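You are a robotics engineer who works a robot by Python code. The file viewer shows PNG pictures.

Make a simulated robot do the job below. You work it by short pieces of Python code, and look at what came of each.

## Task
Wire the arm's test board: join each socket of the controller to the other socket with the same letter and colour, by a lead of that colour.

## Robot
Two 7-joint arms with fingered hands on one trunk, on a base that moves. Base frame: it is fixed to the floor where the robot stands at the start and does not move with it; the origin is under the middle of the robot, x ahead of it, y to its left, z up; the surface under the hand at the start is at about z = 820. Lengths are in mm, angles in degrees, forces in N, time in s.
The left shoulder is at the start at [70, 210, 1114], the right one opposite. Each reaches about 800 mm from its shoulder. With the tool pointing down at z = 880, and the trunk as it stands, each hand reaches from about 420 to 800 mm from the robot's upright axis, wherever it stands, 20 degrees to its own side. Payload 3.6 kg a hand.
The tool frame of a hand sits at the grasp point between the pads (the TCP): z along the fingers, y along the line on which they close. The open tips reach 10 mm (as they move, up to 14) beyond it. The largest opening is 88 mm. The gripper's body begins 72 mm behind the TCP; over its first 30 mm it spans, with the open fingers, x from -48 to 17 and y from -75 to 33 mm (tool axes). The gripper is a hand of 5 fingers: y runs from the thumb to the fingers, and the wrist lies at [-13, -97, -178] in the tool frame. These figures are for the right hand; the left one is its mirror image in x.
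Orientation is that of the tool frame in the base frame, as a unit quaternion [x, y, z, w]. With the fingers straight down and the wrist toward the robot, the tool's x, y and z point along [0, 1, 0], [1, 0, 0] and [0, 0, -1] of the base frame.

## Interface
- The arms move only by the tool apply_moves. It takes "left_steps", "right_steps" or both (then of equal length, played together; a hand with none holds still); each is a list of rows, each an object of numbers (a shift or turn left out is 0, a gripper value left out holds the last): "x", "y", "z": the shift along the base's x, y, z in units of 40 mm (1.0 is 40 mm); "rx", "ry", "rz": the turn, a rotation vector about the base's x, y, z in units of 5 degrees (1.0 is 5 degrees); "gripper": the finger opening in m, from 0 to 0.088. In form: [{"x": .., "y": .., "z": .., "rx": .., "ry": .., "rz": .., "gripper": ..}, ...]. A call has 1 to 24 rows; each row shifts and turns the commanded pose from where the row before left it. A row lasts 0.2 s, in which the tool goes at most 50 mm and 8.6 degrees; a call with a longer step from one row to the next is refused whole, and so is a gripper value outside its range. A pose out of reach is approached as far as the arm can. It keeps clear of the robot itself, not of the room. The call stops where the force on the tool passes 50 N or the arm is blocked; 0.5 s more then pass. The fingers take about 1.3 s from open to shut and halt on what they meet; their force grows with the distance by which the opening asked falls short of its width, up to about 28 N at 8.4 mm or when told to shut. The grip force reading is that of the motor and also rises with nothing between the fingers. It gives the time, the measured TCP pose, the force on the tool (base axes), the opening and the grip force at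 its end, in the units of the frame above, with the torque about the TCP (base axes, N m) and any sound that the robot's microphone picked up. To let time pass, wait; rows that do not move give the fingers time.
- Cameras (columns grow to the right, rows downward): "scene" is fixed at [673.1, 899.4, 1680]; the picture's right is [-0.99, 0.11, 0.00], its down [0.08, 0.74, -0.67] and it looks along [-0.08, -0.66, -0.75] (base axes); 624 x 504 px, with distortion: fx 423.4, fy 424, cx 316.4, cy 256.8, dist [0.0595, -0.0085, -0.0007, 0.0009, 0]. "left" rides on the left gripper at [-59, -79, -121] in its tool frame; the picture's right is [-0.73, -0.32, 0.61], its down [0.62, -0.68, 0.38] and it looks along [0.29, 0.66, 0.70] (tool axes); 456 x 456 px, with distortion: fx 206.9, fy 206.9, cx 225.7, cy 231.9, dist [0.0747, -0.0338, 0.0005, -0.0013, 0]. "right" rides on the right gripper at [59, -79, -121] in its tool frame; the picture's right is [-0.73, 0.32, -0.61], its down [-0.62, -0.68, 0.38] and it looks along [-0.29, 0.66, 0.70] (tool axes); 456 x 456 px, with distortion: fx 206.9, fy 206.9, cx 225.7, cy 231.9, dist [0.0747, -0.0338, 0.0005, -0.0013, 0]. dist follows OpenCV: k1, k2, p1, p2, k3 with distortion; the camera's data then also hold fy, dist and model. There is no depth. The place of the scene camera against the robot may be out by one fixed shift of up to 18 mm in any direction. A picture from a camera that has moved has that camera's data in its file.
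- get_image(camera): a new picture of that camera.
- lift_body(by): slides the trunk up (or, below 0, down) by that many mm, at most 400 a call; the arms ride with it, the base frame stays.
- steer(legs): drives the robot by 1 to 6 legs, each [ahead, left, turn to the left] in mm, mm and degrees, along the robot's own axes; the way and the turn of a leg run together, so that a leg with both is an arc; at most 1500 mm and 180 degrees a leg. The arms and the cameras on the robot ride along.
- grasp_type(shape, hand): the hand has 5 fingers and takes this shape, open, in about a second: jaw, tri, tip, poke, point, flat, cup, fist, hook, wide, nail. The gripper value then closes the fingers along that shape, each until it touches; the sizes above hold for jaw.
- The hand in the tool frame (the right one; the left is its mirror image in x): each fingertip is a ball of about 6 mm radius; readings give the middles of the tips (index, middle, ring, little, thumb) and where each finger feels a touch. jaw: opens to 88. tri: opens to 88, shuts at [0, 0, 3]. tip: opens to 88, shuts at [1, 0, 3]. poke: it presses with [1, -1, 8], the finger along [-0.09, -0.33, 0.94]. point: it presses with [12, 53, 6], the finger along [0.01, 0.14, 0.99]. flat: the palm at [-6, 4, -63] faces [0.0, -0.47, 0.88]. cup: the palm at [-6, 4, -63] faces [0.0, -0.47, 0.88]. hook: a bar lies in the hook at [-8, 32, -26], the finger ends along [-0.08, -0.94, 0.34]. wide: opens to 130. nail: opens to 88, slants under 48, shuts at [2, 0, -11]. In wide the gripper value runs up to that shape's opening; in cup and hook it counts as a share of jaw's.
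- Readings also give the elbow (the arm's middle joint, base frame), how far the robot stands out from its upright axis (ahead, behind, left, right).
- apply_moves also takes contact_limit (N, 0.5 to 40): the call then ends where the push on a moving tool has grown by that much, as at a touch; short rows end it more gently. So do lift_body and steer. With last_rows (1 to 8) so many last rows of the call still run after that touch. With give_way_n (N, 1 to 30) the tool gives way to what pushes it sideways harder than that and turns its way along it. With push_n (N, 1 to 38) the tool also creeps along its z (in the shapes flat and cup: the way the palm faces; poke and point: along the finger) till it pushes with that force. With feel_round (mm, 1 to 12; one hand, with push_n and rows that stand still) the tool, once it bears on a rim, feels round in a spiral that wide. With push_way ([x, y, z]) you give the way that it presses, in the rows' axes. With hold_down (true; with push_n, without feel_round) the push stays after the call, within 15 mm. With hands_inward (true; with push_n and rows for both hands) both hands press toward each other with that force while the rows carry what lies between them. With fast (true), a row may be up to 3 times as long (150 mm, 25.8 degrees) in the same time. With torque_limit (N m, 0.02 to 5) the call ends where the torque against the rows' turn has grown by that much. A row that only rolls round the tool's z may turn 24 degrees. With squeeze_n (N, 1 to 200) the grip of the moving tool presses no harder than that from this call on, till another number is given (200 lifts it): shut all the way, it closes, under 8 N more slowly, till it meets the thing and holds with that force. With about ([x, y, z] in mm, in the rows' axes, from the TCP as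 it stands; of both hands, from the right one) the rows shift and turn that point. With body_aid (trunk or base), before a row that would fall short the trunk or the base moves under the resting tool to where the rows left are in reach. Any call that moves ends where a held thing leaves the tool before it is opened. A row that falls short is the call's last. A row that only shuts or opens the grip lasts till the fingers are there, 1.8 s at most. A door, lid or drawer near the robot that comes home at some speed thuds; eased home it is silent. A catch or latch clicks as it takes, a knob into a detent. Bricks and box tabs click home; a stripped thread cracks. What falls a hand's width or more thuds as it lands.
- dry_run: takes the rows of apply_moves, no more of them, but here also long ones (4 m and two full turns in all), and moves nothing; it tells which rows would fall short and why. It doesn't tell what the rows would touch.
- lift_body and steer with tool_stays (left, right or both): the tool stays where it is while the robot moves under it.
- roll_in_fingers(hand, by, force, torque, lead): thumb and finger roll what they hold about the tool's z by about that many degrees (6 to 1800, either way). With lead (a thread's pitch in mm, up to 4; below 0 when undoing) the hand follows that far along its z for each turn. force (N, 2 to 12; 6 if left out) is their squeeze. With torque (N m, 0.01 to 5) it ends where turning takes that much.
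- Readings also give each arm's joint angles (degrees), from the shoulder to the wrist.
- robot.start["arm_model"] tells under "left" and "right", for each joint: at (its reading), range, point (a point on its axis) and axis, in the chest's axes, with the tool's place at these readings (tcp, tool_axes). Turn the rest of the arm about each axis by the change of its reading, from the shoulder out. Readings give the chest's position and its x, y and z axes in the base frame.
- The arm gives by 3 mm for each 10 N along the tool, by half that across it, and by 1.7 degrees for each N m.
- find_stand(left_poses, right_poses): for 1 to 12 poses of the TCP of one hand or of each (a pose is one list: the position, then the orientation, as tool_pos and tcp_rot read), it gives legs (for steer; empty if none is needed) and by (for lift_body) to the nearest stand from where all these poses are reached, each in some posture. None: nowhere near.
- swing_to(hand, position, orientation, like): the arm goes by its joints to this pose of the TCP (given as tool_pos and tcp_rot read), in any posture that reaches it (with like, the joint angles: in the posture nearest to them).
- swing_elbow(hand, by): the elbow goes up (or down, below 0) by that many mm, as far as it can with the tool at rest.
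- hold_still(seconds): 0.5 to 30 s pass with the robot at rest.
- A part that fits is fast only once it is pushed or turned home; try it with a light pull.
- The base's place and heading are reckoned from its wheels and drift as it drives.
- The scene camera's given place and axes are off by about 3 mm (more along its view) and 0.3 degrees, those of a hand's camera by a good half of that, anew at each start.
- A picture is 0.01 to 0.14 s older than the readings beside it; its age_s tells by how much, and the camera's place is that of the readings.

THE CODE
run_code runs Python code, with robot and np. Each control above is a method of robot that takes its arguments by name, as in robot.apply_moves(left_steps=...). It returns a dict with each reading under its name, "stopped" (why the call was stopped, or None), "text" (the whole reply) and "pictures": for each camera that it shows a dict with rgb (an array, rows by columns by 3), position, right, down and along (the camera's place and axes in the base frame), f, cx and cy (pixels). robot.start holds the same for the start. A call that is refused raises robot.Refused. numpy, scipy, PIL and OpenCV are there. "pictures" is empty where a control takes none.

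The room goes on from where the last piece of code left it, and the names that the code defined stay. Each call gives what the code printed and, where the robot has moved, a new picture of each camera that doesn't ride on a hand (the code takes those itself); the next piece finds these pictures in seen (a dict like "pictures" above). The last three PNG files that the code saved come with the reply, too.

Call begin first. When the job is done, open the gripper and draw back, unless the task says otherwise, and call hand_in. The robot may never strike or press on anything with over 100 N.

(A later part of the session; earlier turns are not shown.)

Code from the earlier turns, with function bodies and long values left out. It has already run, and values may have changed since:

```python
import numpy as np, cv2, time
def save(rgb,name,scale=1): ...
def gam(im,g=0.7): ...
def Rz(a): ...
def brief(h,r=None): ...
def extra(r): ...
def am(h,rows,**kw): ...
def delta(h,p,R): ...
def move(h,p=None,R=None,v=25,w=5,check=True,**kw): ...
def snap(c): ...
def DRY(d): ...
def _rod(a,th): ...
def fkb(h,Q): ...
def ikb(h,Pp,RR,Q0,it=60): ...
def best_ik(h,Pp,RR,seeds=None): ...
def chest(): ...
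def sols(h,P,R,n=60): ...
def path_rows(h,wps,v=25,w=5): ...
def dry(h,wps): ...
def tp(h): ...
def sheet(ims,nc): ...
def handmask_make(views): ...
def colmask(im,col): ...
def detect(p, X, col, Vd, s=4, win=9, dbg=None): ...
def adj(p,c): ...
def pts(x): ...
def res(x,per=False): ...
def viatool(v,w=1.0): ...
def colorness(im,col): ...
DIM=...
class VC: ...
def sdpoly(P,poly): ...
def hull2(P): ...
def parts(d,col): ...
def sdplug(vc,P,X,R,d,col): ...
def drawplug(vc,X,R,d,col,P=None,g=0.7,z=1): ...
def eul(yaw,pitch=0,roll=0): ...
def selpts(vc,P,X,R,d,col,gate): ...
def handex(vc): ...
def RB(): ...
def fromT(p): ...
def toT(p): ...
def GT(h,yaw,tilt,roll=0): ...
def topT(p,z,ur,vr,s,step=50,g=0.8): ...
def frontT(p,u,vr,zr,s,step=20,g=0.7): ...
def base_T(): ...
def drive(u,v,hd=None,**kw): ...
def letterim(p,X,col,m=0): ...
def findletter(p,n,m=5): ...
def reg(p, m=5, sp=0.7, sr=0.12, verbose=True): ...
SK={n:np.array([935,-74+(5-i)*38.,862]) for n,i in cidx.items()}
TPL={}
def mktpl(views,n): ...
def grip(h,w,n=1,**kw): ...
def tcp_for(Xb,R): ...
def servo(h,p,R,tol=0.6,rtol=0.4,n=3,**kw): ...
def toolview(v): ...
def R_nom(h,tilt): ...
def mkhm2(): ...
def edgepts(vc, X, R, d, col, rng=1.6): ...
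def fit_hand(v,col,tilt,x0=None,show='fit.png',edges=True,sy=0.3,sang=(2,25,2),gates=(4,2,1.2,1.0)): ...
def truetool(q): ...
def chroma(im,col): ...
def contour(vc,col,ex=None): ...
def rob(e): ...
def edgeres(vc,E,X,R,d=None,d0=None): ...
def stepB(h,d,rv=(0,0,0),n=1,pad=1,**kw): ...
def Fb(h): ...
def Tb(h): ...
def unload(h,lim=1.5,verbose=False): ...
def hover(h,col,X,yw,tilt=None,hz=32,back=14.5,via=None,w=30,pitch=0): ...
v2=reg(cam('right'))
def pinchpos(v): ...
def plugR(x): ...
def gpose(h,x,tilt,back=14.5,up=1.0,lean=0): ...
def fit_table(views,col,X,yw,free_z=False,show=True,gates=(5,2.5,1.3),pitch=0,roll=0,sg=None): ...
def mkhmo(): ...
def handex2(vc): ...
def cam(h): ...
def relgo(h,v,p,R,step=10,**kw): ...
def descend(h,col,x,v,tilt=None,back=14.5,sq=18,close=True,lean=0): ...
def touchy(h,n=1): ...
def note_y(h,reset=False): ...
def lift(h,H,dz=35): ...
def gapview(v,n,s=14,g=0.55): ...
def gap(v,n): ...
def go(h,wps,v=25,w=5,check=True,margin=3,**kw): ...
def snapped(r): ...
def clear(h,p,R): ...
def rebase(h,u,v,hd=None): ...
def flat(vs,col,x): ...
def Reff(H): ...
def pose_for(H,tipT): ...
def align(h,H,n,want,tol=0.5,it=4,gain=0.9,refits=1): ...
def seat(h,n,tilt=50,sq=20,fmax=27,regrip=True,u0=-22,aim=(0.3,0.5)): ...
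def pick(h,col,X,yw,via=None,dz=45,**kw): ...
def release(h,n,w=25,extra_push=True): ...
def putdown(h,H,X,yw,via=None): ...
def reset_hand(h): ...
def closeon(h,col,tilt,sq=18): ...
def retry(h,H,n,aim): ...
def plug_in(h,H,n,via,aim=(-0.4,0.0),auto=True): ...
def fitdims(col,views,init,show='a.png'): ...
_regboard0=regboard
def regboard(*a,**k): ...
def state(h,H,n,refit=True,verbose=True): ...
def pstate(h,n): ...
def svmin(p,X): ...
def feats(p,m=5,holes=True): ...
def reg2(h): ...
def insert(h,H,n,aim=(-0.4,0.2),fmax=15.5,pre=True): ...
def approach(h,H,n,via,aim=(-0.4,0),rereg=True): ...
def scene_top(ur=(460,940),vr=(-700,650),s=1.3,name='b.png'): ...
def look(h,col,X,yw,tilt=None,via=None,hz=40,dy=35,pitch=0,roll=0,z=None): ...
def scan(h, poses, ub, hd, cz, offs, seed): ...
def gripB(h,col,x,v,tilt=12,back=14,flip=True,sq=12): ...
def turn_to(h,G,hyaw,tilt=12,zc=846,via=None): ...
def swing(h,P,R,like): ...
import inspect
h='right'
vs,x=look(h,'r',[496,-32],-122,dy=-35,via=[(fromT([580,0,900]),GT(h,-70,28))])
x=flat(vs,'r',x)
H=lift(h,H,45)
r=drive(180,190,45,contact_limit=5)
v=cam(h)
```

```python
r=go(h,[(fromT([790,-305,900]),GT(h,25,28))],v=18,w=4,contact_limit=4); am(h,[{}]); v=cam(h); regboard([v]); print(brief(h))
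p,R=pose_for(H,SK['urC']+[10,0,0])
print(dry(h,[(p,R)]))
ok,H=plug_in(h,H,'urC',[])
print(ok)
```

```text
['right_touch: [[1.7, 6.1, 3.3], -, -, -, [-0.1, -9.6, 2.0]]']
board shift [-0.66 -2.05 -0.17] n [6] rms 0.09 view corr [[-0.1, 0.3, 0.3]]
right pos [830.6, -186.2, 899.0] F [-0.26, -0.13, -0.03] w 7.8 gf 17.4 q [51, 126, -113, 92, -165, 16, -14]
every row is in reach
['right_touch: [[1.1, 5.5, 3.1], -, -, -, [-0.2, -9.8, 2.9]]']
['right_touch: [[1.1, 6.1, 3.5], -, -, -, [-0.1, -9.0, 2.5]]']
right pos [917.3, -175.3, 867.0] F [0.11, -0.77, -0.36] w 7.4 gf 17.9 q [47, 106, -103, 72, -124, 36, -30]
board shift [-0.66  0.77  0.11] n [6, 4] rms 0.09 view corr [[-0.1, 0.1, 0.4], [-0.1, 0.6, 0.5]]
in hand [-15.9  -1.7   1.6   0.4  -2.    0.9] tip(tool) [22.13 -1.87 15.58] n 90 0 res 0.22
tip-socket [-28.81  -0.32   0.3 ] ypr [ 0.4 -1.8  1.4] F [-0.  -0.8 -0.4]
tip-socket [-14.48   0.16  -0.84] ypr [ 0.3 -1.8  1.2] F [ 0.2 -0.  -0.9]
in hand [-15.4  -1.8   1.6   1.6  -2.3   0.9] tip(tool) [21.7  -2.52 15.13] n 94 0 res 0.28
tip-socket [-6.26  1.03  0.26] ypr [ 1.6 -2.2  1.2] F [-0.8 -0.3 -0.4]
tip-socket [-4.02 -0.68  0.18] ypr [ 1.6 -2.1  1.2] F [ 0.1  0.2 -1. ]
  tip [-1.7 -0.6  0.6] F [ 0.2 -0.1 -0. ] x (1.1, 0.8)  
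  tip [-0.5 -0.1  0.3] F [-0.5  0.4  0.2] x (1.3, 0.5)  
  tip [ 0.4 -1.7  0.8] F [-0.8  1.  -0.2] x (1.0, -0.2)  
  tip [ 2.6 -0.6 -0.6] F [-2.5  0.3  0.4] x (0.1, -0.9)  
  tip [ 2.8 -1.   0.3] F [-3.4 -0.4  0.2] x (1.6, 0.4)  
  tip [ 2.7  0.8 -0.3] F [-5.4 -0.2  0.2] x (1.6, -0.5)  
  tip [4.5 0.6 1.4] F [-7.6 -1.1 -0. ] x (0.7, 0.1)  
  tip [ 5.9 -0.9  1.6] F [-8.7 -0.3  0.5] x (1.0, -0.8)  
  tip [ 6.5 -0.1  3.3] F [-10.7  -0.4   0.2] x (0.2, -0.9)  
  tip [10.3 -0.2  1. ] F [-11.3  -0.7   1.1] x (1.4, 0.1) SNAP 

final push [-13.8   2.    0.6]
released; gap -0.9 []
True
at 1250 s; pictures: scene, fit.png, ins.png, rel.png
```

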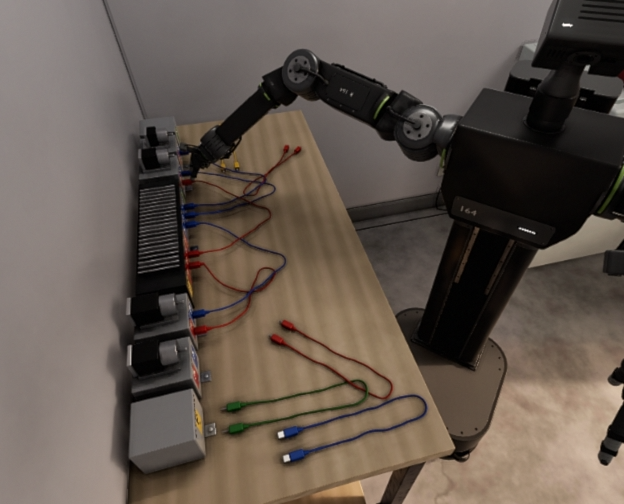

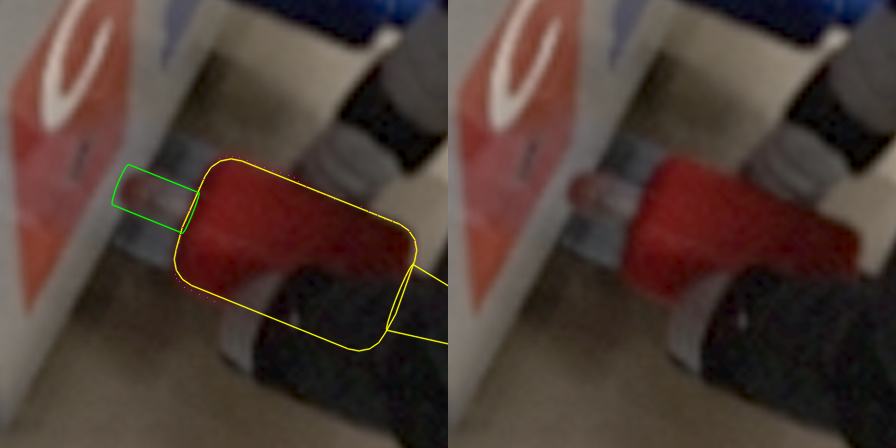

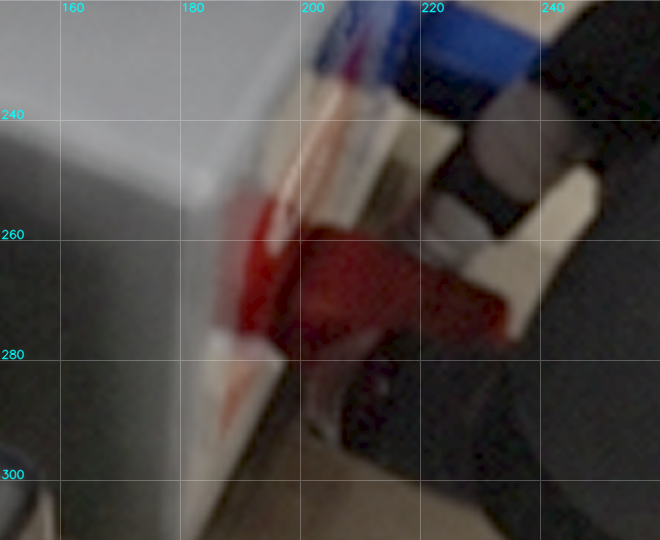

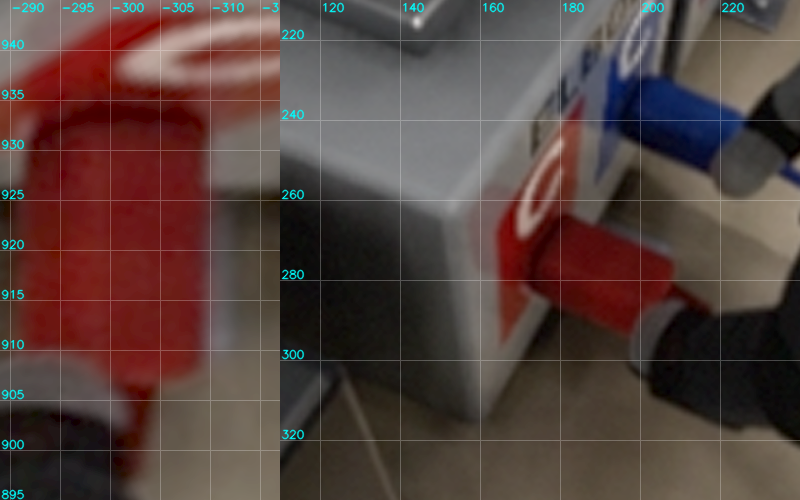

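```python
go(h,[(fromT([840,-303,920]),GT(h,0,28)),(fromT([720,-280,990]),GT(h,10,28))]); r=am(h,[{}])
print(r['text'])
print(tp('left'))
print(DIM)
```

```text
time: 1254.4
left_tool_pos: [335.7, 747.2, 1200.1]
left_tcp_rot: [0.314, 0.949, -0.001, 0.0]
left_ft_force: [-0.6, -0.5, -0.1]
left_mean force: [-0.2, 0.36, -0.63]
left_ft_torque: [-0.02, 0.01, 0.01]
left_gripper_width: 80.9
left_finger_force: 0.0
left_shape: tip
left_fingertips: [[0.4, 47.7, 1.9], [7.7, -2.9, -39.8], [21.1, -4.5, -47.4], [30.5, -7.4, -52.2], [0.2, -49.5, 0.9]]
left_joint angles: [125.3, 47.6, -98.9, 102.8, 86.6, -80.4, 55.6]
left_elbow: [-16.8, 664.6, 1306.0]
right_tool_pos: [757.3, -174.5, 991.8]
right_tcp_rot: [0.957, 0.157, 0.24, -0.037]
right_ft_force: [0.0, 0.9, -0.5]
right_mean force: [0.19, 0.28, -0.42]
right_ft_torque: [0.02, 0.0, 0.0]
right_gripper_width: 30.9
right_finger_force: 0.0
right_shape: tip
right_fingertips: [[0.0, 21.6, 2.9], [-7.0, -3.5, -38.5], [-20.7, -6.0, -46.4], [-29.5, -7.4, -51.5], [-0.1, -20.5, 1.8]]
right_joint angles: [46.0, 146.8, -100.6, 116.5, -138.8, 33.6, -29.8]
right_elbow: [422.9, -120.4, 1342.2]
right joints allow a turn about the tool's z of: [130.0, -10.0]
trunk travel left (down, up): [-714.0, 226.0]
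robot x, y, heading: [162.4, 210.7, 53.3]
stands out: [592.0, 267.0, 486.0, 738.0]
chest position: [163.8, 207.4, 1177.7]
chest axes: [[0.5973, 0.802, -0.0009], [-0.802, 0.5973, 0.0006], [0.001, 0.0004, 1.0]]
[ 440.5  692.9 1200.1]
{'b': {'L': 26.78, 'W': 14.3, 'H': 12.78, 'rr': 2.48, 'Lb': 11, 'r1': 4.42, 'r2': 2.57, 'Lt': 12.01, 'tw': 11.85, 'th': 5.87}, 'r': {'L': 28, 'W': 15, 'H': 12.6, 'rr': 3.5, 'Lb': 11, 'r1': 4.42, 'r2': 2.57, 'Lt': 9.5, 'tw': 5.5, 'th': 5.5}, 'y': {'L': 28.5, 'W': 15.2, 'H': 12.9, 'rr': 3.8, 'Lb': 11, 'r1': 4.42, 'r2': 2.57, 'Lt': 9.5, 'tw': 5.5, 'th': 5.5}, 'g': {'L': 28, 'W': 15, 'H': 12.6, 'rr': 3.3, 'Lb': 11, 'r1': 4.42, 'r2': 2.57, 'Lt': 14, 'tw': 3.5, 'th': 3.5}}
at 1255 s; pictures: scene
```

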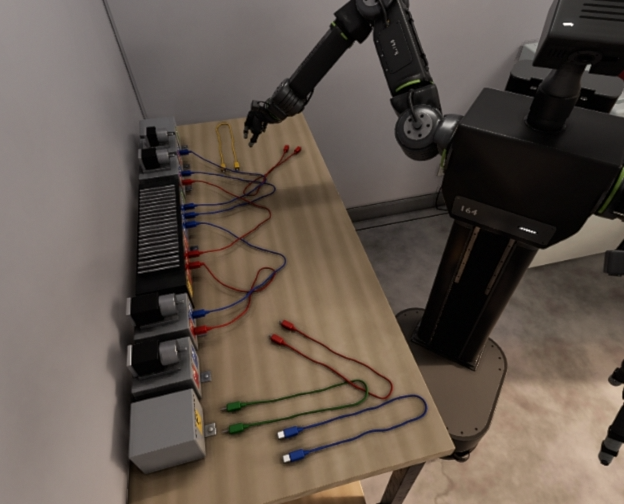

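```python
r=drive(150,480,45); print(tp('left'),tp(h))
a=snap('left'); b=cam(h)
print(toT(a['position']).round(), (RB().T@a['along']).round(2))
save(sheet([gam(a['rgb'],0.8),gam(b['rgb'],0.8)],2),'cam.png',1.6)
```

```text
base [146.1 485.7  44.8] None []
[ 393.1  990.5 1197.9] [675.8  17.4 992.5]
[ 379.  893. 1322.] [ 0.26  0.67 -0.7 ]
at 1259 s; pictures: scene, cam.png
```

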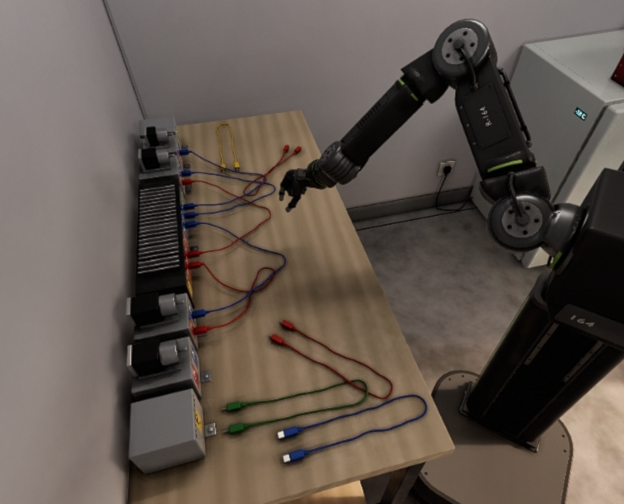

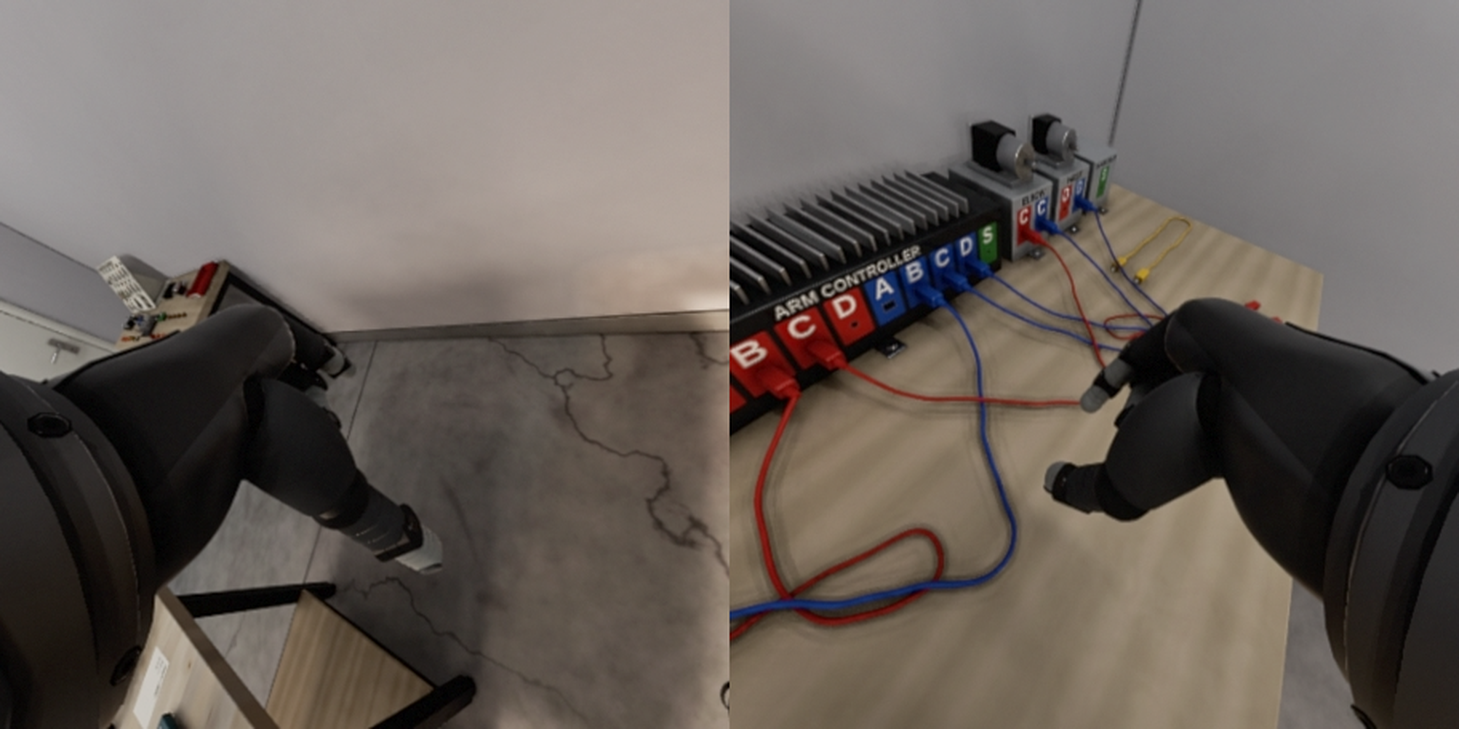

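```python
def floorpt(p,px,py,z=0):
    import cv2
    K=np.array([[p['f'],0,p['cx']],[0,p.get('fy',p['f']),p['cy']],[0,0,1]])
    u=cv2.undistortPoints(np.array([[[px,py]]],float),K,np.array(p['dist'],float))[0,0]
    d=np.array(p['right'])*u[0]+np.array(p['down'])*u[1]+np.array(p['along'])
    return toT(np.array(p['position'])+d*(z-p['position'][2])/d[2])
for q in [(470,690),(330,590)]: print(floorpt(a,q[0]/1.6,q[1]/1.6).round())
r=drive(155,860,45); print(tp('left'),tp(h))
go(h,[(fromT([700,430,960]),GT(h,30,28))]); am(h,[{}]); v=cam(h); regboard([v])
go(h,[(fromT([590,440,900]),GT(h,20,28))]); am(h,[{}]); v2=cam(h)
save(sheet([gam(v['rgb'],0.8),gam(v2['rgb'],0.8)],2),'cam.png',1.6)
save(topT(v2,823,(520,700),(350,550),4,20),'a.png')
```

```text
[-159. 1313.   -0.]
[-159. 1948.   -0.]
base [160.2 863.8  45.2] None []
[ 406.9 1371.7 1198.6] [694.4 400.8 991.6]
no features
Traceback (most recent call last):
  File "code109", line 10, in <module>
    go(h,[(fromT([590,440,900]),GT(h,20,28))]); am(h,[{}]); v2=cam(h)
    ~~^^^^^^^^^^^^^^^^^^^^^^^^^^^^^^^^^^^^^^^^
  File "code55", line 23, in go
    return _go0(h,wps,v,w,check,**kw)
  File "code13", line 21, in go
    if 'every row is in reach' not in t: raise RuntimeError(t)
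                                         ^^^^^^^^^^^^^^^^^^^^^
RuntimeError: right hand would fall short: row 2, 3, 4, 5 (row 2: joint 2, 5 at its end (1 is at the shoulder); short by 26.0 mm and 2.0 degrees; another posture of the arm reaches the last pose; with body_aid the robot looks for a place from which the rows are in reach)
at 1267 s; pictures: scene
```

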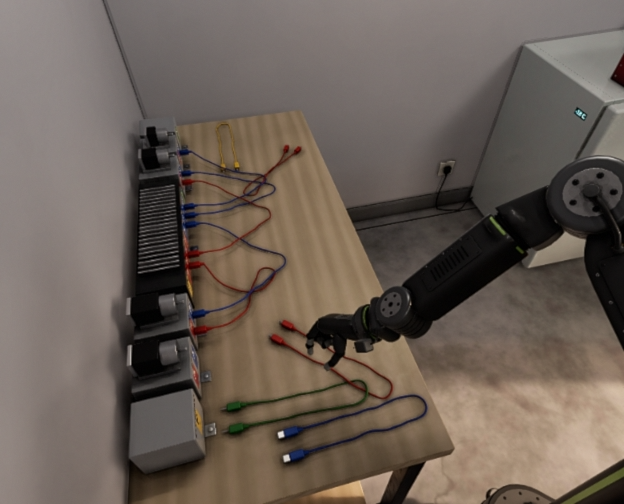

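```python
print(brief(h))
go(h,[(fromT([640,400,920]),GT(h,-30,28))]); am(h,[{}]); v2=cam(h); print(brief(h))
save(topT(v2,823,(520,720),(330,560),4,20),'a.png')
go(h,[(fromT([740,430,930]),GT(h,10,28)),(fromT([810,430,910]),GT(h,40,28))]); am(h,[{}]); v=cam(h); print(brief(h)); regboard([v])
save(sheet([gam(v2['rgb'],0.8),gam(v['rgb'],0.8)],2),'cam.png',1.6)
```

```text
right pos [629.7, 525.9, 960.1] F [0.15, 0.16, -0.11] w 30.9 gf 0.0 q [54, 146, -107, 115, -153, 21, -37]
right pos [577.3, 485.3, 920.1] F [0.24, 0.0, 0.02] w 30.9 gf 0.0 q [49, 134, -104, 118, -128, 66, 2]
right pos [740.2, 541.6, 909.5] F [0.05, 0.42, -0.26] w 30.9 gf 0.1 q [53, 123, -107, 89, -150, 10, -40]
board shift [-0.42 10.55 -0.07] n [6] rms 0.10 view corr [[-0.1, 0.5, 0.6]]
at 1277 s; pictures: scene, a.png, cam.png
```

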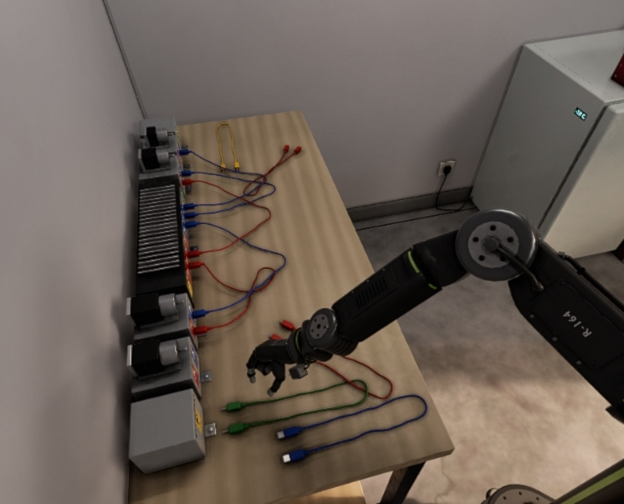

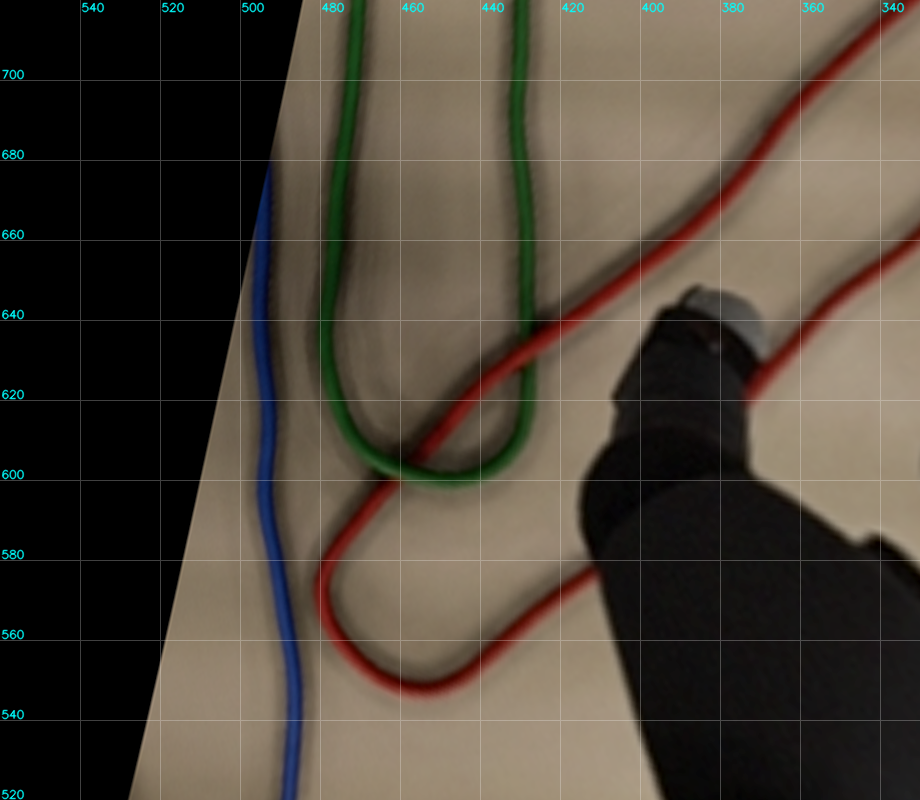

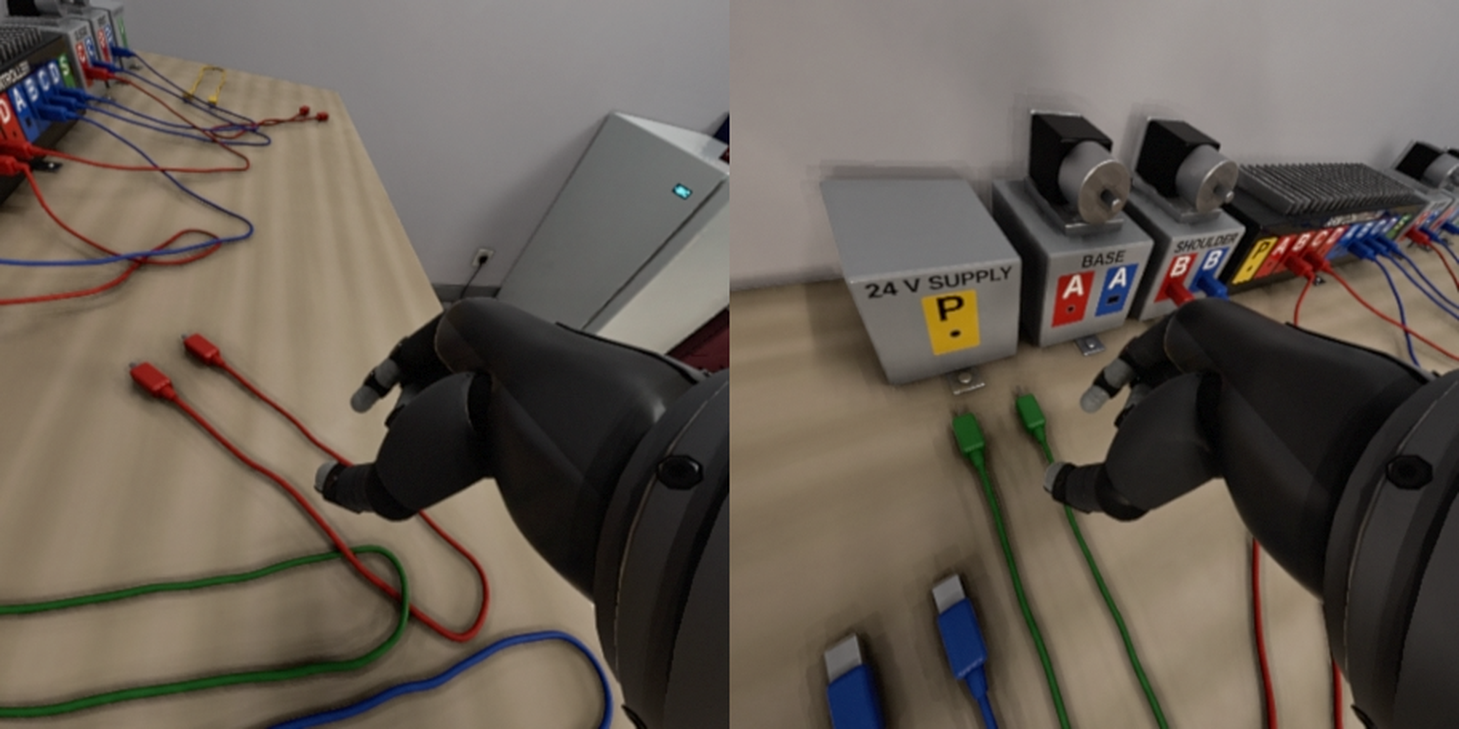

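```python
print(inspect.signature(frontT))
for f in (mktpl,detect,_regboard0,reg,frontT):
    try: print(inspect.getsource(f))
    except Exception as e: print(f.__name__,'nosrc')
VP=[v]
go(h,[(fromT([850,425,890]),GT(h,40,28))]); am(h,[{}]); v=cam(h); VP.append(v)
go(h,[(fromT([840,400,890]),GT(h,25,28))]); am(h,[{}]); v=cam(h); VP.append(v)
regboard(VP)
save(sheet([gam(k['rgb'],0.8) for k in VP],3),'cam.png',1.3)
```

```text
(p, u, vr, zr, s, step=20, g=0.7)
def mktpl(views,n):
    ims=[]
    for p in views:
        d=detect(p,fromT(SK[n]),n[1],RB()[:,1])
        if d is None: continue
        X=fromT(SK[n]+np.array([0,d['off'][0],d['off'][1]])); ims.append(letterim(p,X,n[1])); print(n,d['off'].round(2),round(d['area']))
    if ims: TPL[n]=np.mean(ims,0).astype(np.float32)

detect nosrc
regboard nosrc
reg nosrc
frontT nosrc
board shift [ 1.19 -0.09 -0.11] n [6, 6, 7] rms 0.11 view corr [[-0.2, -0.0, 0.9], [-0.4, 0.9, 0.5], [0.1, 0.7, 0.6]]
at 1283 s; pictures: scene, cam.png
```

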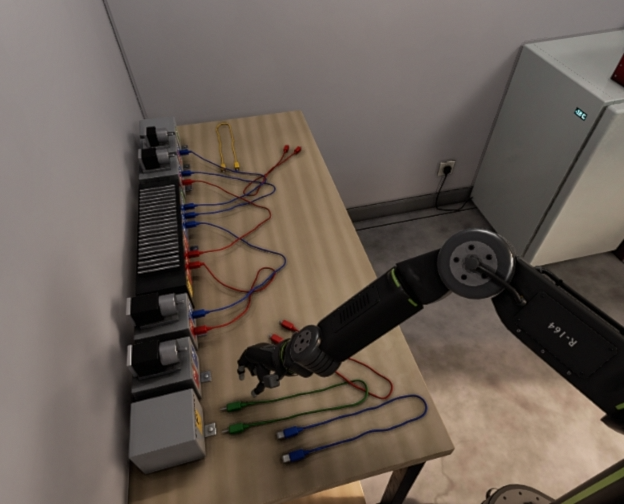

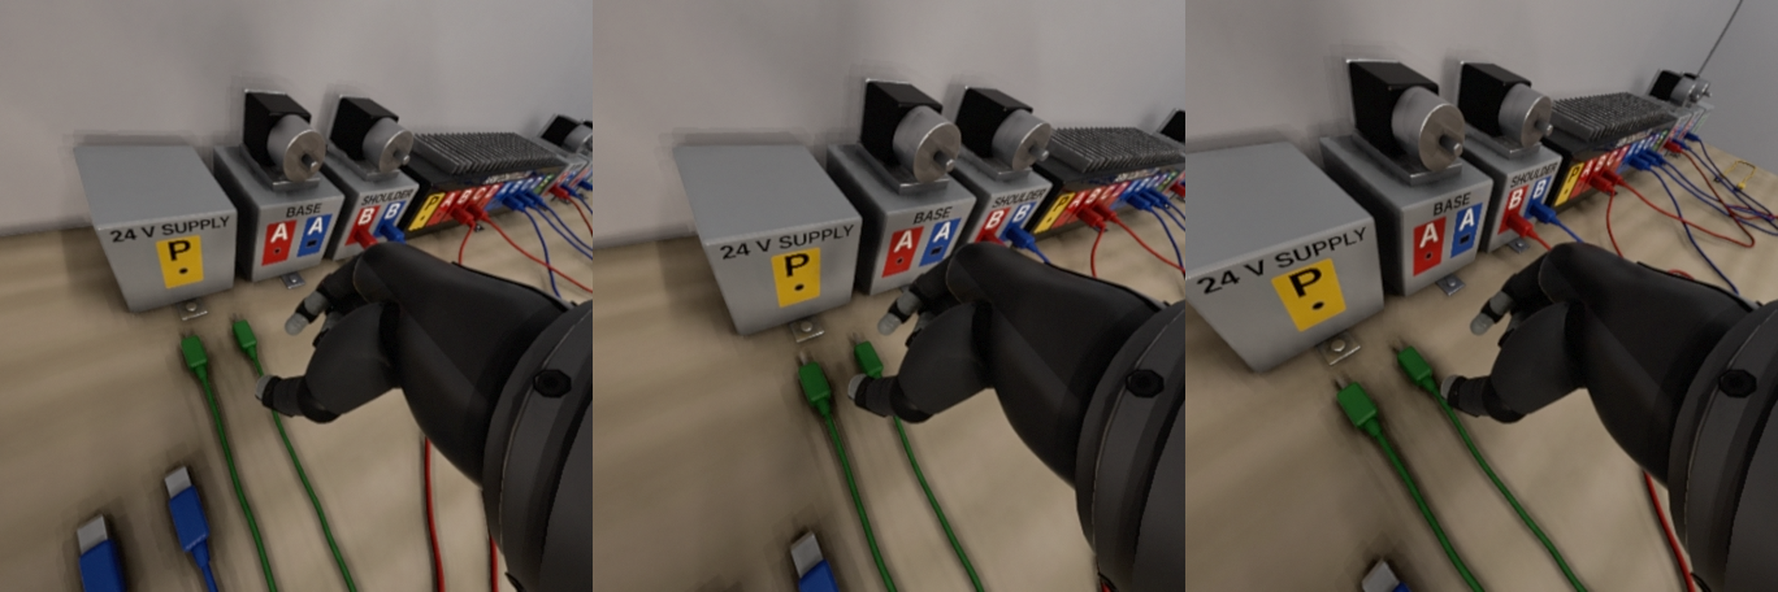

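```python
print(SK['uyP'], TPL.keys())
for p in VP:
    for n in ('uyP','urA','ubA'):
        d=detect(p,fromT(SK[n]),n[1],RB()[:,1])
        print(n, None if d is None else (d['off'].round(2),round(d['area'])),end=' | ')
    print()
save(np.vstack([frontT(p,935,(280,490),(835,905),4.5) for p in VP]),'a.png')
xs=[]
for X in ([885,458],[885,413]):
    x=fit_table([VP[0]],'g',X,0,gates=(8,4,2),show=False)
    x=fit_table([VP[0],VP[2]],'g',x[:3],x[3],free_z=True,gates=(4,2,1.2)); xs.append(x)
```

```text
[935. 443. 862.] dict_keys(['A', 'B', 'C', 'D', 'S', 'urC', 'ubC', 'urD', 'ubD', 'crB', 'crC', 'crD', 'ugS', 'crA', 'cyP', 'ubB', 'urB', 'ubA', 'urA'])
uyP (array([-0.09,  0.27]), 43) | urA (array([-0.82,  0.55]), 32) | ubA (array([-0.46,  1.03]), 110) | 
uyP (array([-0.54,  2.14]), 41) | urA (array([-0.96,  1.89]), 32) | ubA None | 
uyP (array([0.22, 1.85]), 43) | urA (array([0.32, 2.31]), 32) | ubA (array([0.87, 2.31]), 115) | 
Traceback (most recent call last):
  File "code112", line 10, in <module>
    x=fit_table([VP[0]],'g',X,0,gates=(8,4,2),show=False)
IndexError: index 5 is out of bounds for axis 0 with size 5
at 1283 s; pictures: a.png
```

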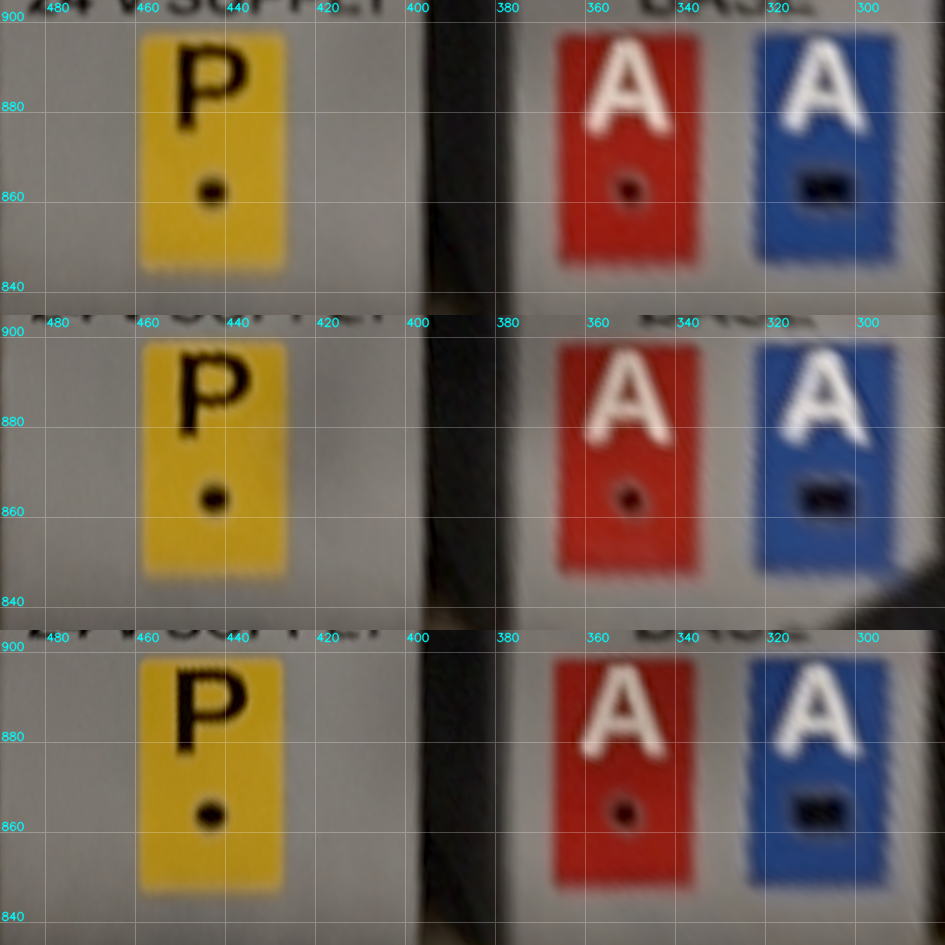

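```python
mktpl(VP,'uyP'); SK['uyP']=np.array([935,443.3,862.])
xs=[]
for X in ([885,458,827.3],[885,413,827.3]):
    x=fit_table([VP[0]],'g',X,0,gates=(8,4,2),show=False)
    x=fit_table([VP[0],VP[2]],'g',x[:3],x[3],free_z=True,gates=(4,2,1.2)); xs.append(x)
save(np.hstack([topT(p,827,(830,925),(395,480),6,10) for p in VP]),'a.png')
```

```text
uyP [-0.09  0.27] 43
uyP [-0.54  2.14] 41
uyP [0.22 1.85] 43
plug [887.7 455.  827.3  -1.   -0.   -0. ] n [189] res 0.20
plug [890.  454.9 824.9  -0.5  -4.9  -1. ] n [185, 196] res 0.26
plug [887.  410.2 827.3  -2.9  -0.   -0.1] n [178] res 0.24
plug [889.  409.6 824.8  -1.8  -2.5  -4.2] n [180, 182] res 0.29
at 1283 s; pictures: tab.png, a.png
```

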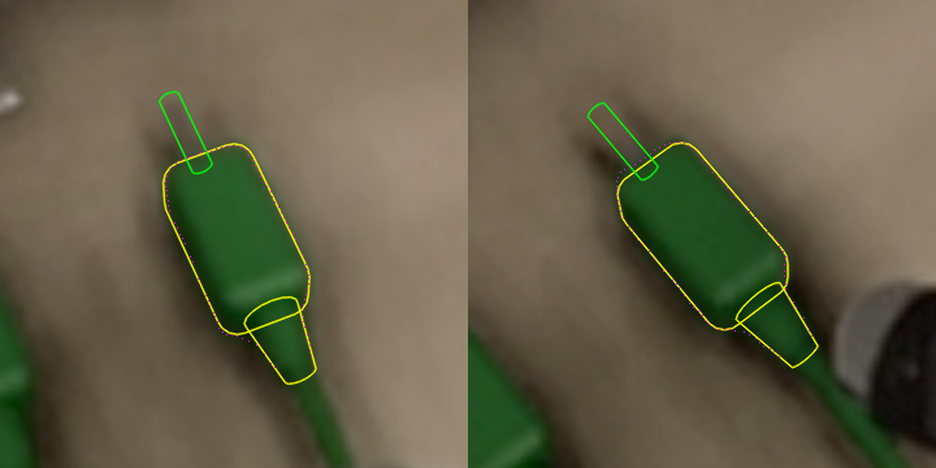

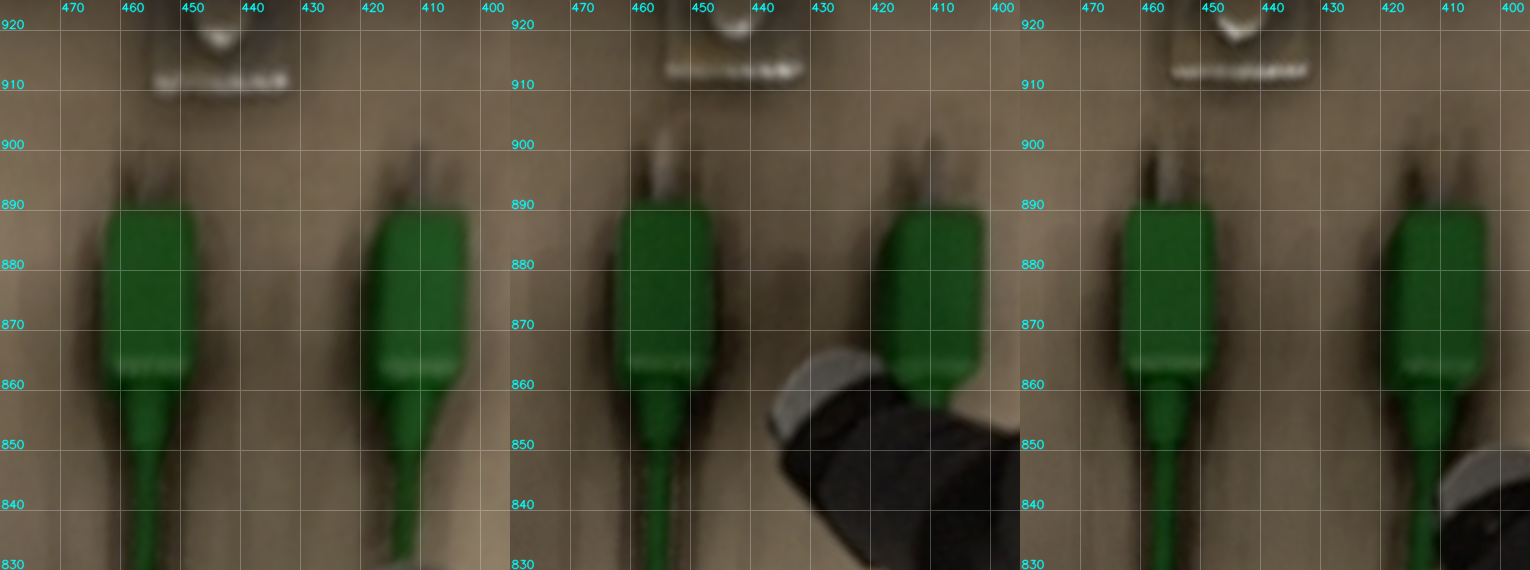

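```python
vs,x=look(h,'r',[767.7,273],-45,dy=-35,via=[(fromT([790,360,910]),GT(h,0,28))])
print(x, brief(h))
```

```text
plug [769.8 270.4 827.3 -45.4   0.    0. ] n [190] res 0.20
plug [769.9 271.  828.1 -45.9   1.8   1.5] n [159, 189] res 0.23
[769.89 270.98 828.14 -45.9    1.77   1.53] right pos [681.1, 419.0, 870.5] F [-0.33, -0.47, -0.05] w 30.9 gf 0.0 q [65, 110, -115, 73, -111, 67, -12]
at 1291 s; pictures: scene, cam.png, tab.png
```

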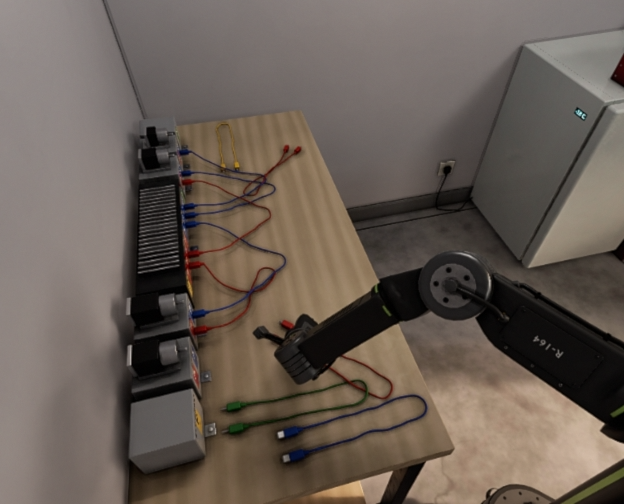

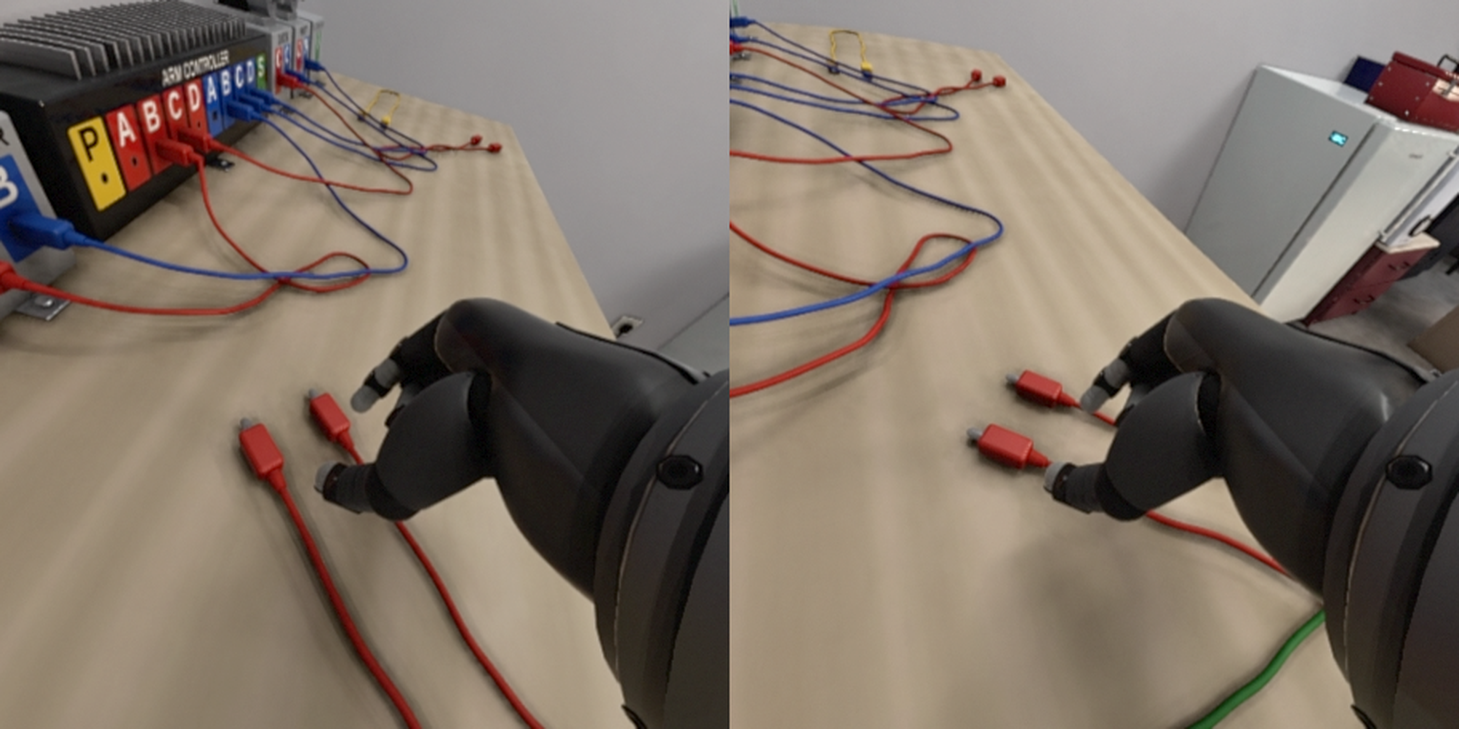

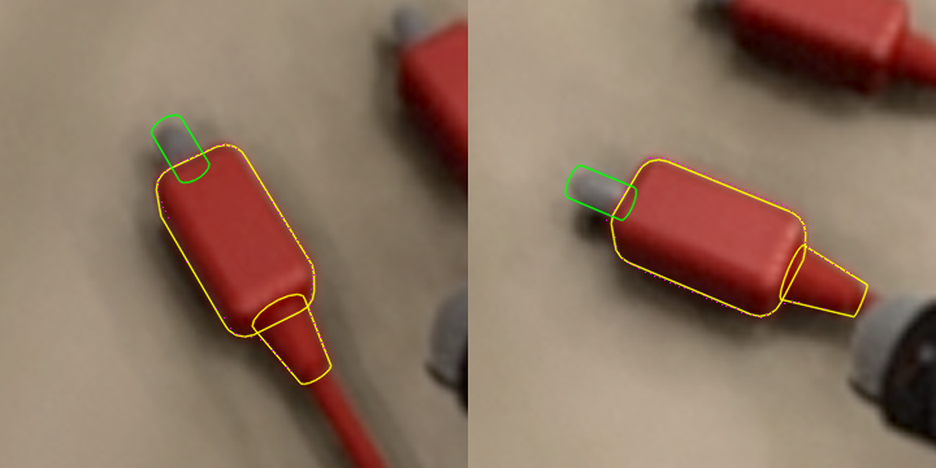

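```python
x=flat(vs,'r',x)
H=descend(h,'r',x,vs[1])
H=lift(h,H,45)
print(brief(h))
r=am(h,[{}]); assert r['right_finger_force']>14
via=[(fromT([800,320,895]),GT(h,0,28))]
p,R=pose_for(H,SK['urA']+[10,0,0]); t=dry(h,via+[(p,R)]); print(t); assert 'every row' in t
ok,H=plug_in(h,H,'urA',via)
print(ok)
```

```text
plug [769.9 270.5 827.5 -45.3   0.    0. ] n [190] res 0.20
plug [770.3 270.1 827.5 -44.6   0.1   0. ] n [108] res 0.19
down [757.4 280.5 833. ] err [-0.1 -0.7  1.5] [ 0.7 -0.3  0.3] w 30.9
right pos [708.6, 396.5, 833.1] F [-0.03, -0.02, 0.12] w 12.2 gf 18.0 q [65, 99, -127, 55, -98, 57, -19] ['right_touch: [[-0.1, 7.8, 2.9], -, -, -, [-0.3, -7.2, 1.9]]']
in hand [-14.3   0.3   1.5   0.3   0.2  -0.1] tip(tool) [20.3   0.2  15.58] n 62 0 res 0.33
[758.8 281.  877. ] [-0.6  0.4 -0.1] gf 17.9 ['right_touch: [[-0.3, 8.5, 3.0], -, -, -, [0.4, -6.8, 1.2]]']
in hand [-14.3   0.2   1.6   1.3  -0.9   0.3] tip(tool) [20.49 -0.31 15.26] n 49 0 res 0.28
right pos [709.9, 397.3, 877.0] F [-0.7, 0.3, -0.1] w 12.1 gf 17.9 q [64, 107, -114, 62, -106, 65, -21]
every row is in reach
['right_touch: [[1.8, 8.0, 3.1], -, -, -, [1.7, -6.4, 1.9]]']
['right_touch: [[0.9, 8.2, 3.5], -, -, -, [1.4, -6.9, 1.7]]']
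right pos [820.6, 482.4, 865.2] F [-0.33, -0.52, -0.03] w 12.1 gf 18.0 q [53, 101, -105, 60, -114, 36, -43]
board shift [ 0.15 -0.18  0.09] n [7, 4] rms 0.14 view corr [[-0.3, 0.1, 0.1], [0.2, 0.2, 0.5]]
in hand [-14.5   0.    1.8  -0.8  -1.4   0.8] tip(tool) [20.7   0.34 15.37] n 67 0 res 0.13
tip-socket [-29.34  -2.08  -1.22] ypr [-1.  -1.1  0.7] F [-0.4 -0.5 -0. ]
tip-socket [-14.89  -0.36  -0.93] ypr [-0.9 -1.   0.8] F [-0.6 -0.   0.6]
tip-socket [-12.79   0.02   0.88] ypr [-1.  -1.2  0.7] F [-1.  -0.2  0.4]
in hand [-14.5   0.    1.8   0.1  -1.7   1.1] tip(tool) [20.66 -0.03 15.29] n 68 0 res 0.20
tip-socket [-5.48 -0.32 -0.23] ypr [-0.1 -1.3  1. ] F [ 0.9  0.2 -0.1]
  tip [-2.  -1.4  0.4] F [ 0.2 -0.4 -0.4] x (1.1, 0.5)  
  tip [-1.8  0.4 -0.1] F [ 0.2 -0.5 -0.1] x (0.6, 1.3)  
  tip [ 0.4  0.6 -0.5] F [ 0.2 -0.1 -0.5] x (0.8, 0.7)  
  tip [ 1.6 -1.6  1.1] F [-0.7  1.   0.2] x (0.5, -0.1)  
  tip [ 1.9 -1.3  0.5] F [-1.9  0.3  0.5] x (0.3, 0.3)  
  tip [ 3.  -0.3  0.4] F [-3.1 -0.2  0.2] x (0.1, -0.4)  
  tip [ 3.6 -0.7  0.4] F [-4.  -0.8  0.9] x (-0.4, 0.4)  
  tip [ 4.3 -1.2 -1.7] F [-5.2 -0.2  0.9] x (-0.4, -0.6)  
  tip [ 6.  -1.   0.5] F [-7.5 -1.4  0.7] x (0.2, -1.1)  
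  tip [ 8.  -2.   1.9] F [-9.9 -1.4  1.4] x (-0.2, -1.5)  
  tip [ 9.1 -0.3  2. ] F [-12.2  -1.4   1.4] x (0.1, -1.2)  
  tip [11.6  0.3  1.1] F [-11.4  -0.7   1. ] x (-0.3, 0.0) SNAP 

final push [-13.2  -1.2   0.4]
released; gap -0.9 []
True
at 1343 s; pictures: scene, fit.png, ins.png, rel.png
```

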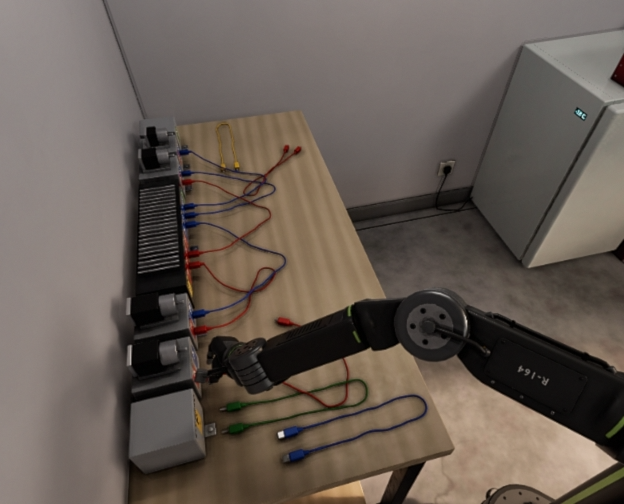

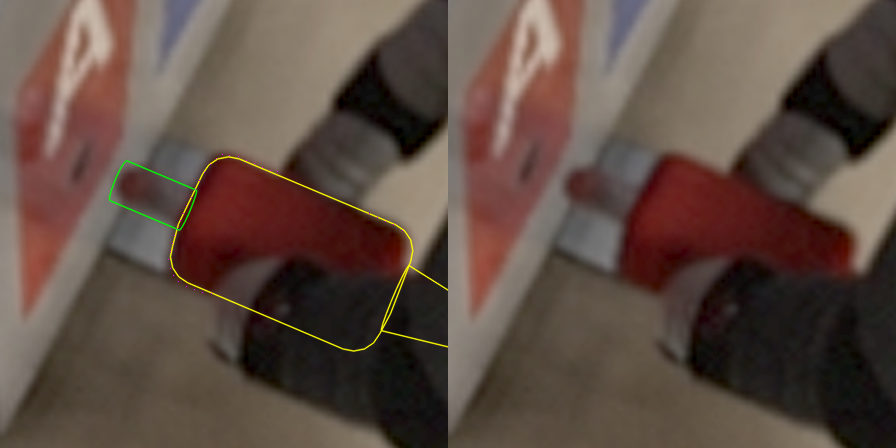

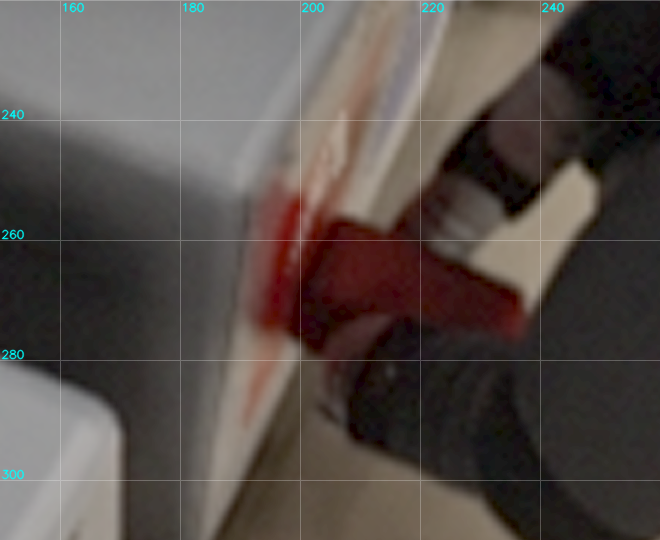

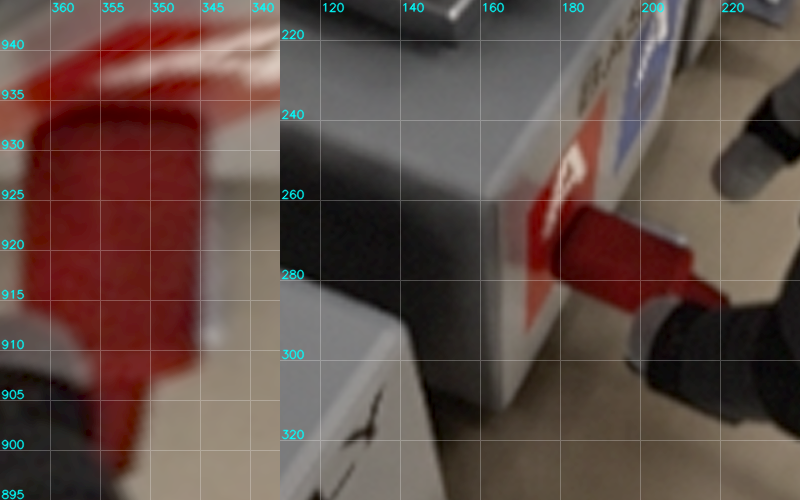

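```python
go(h,[(fromT([840,345,920]),GT(h,0,28)),(fromT([760,200,990]),GT(h,0,28))]); am(h,[{}])
v=cam(h); save(v['rgb'],'cam.png',1.6)
p=scene_top((460,940),(0,620),2.2)
```

```text
at 1349 s; pictures: scene, cam.png, b.png
```

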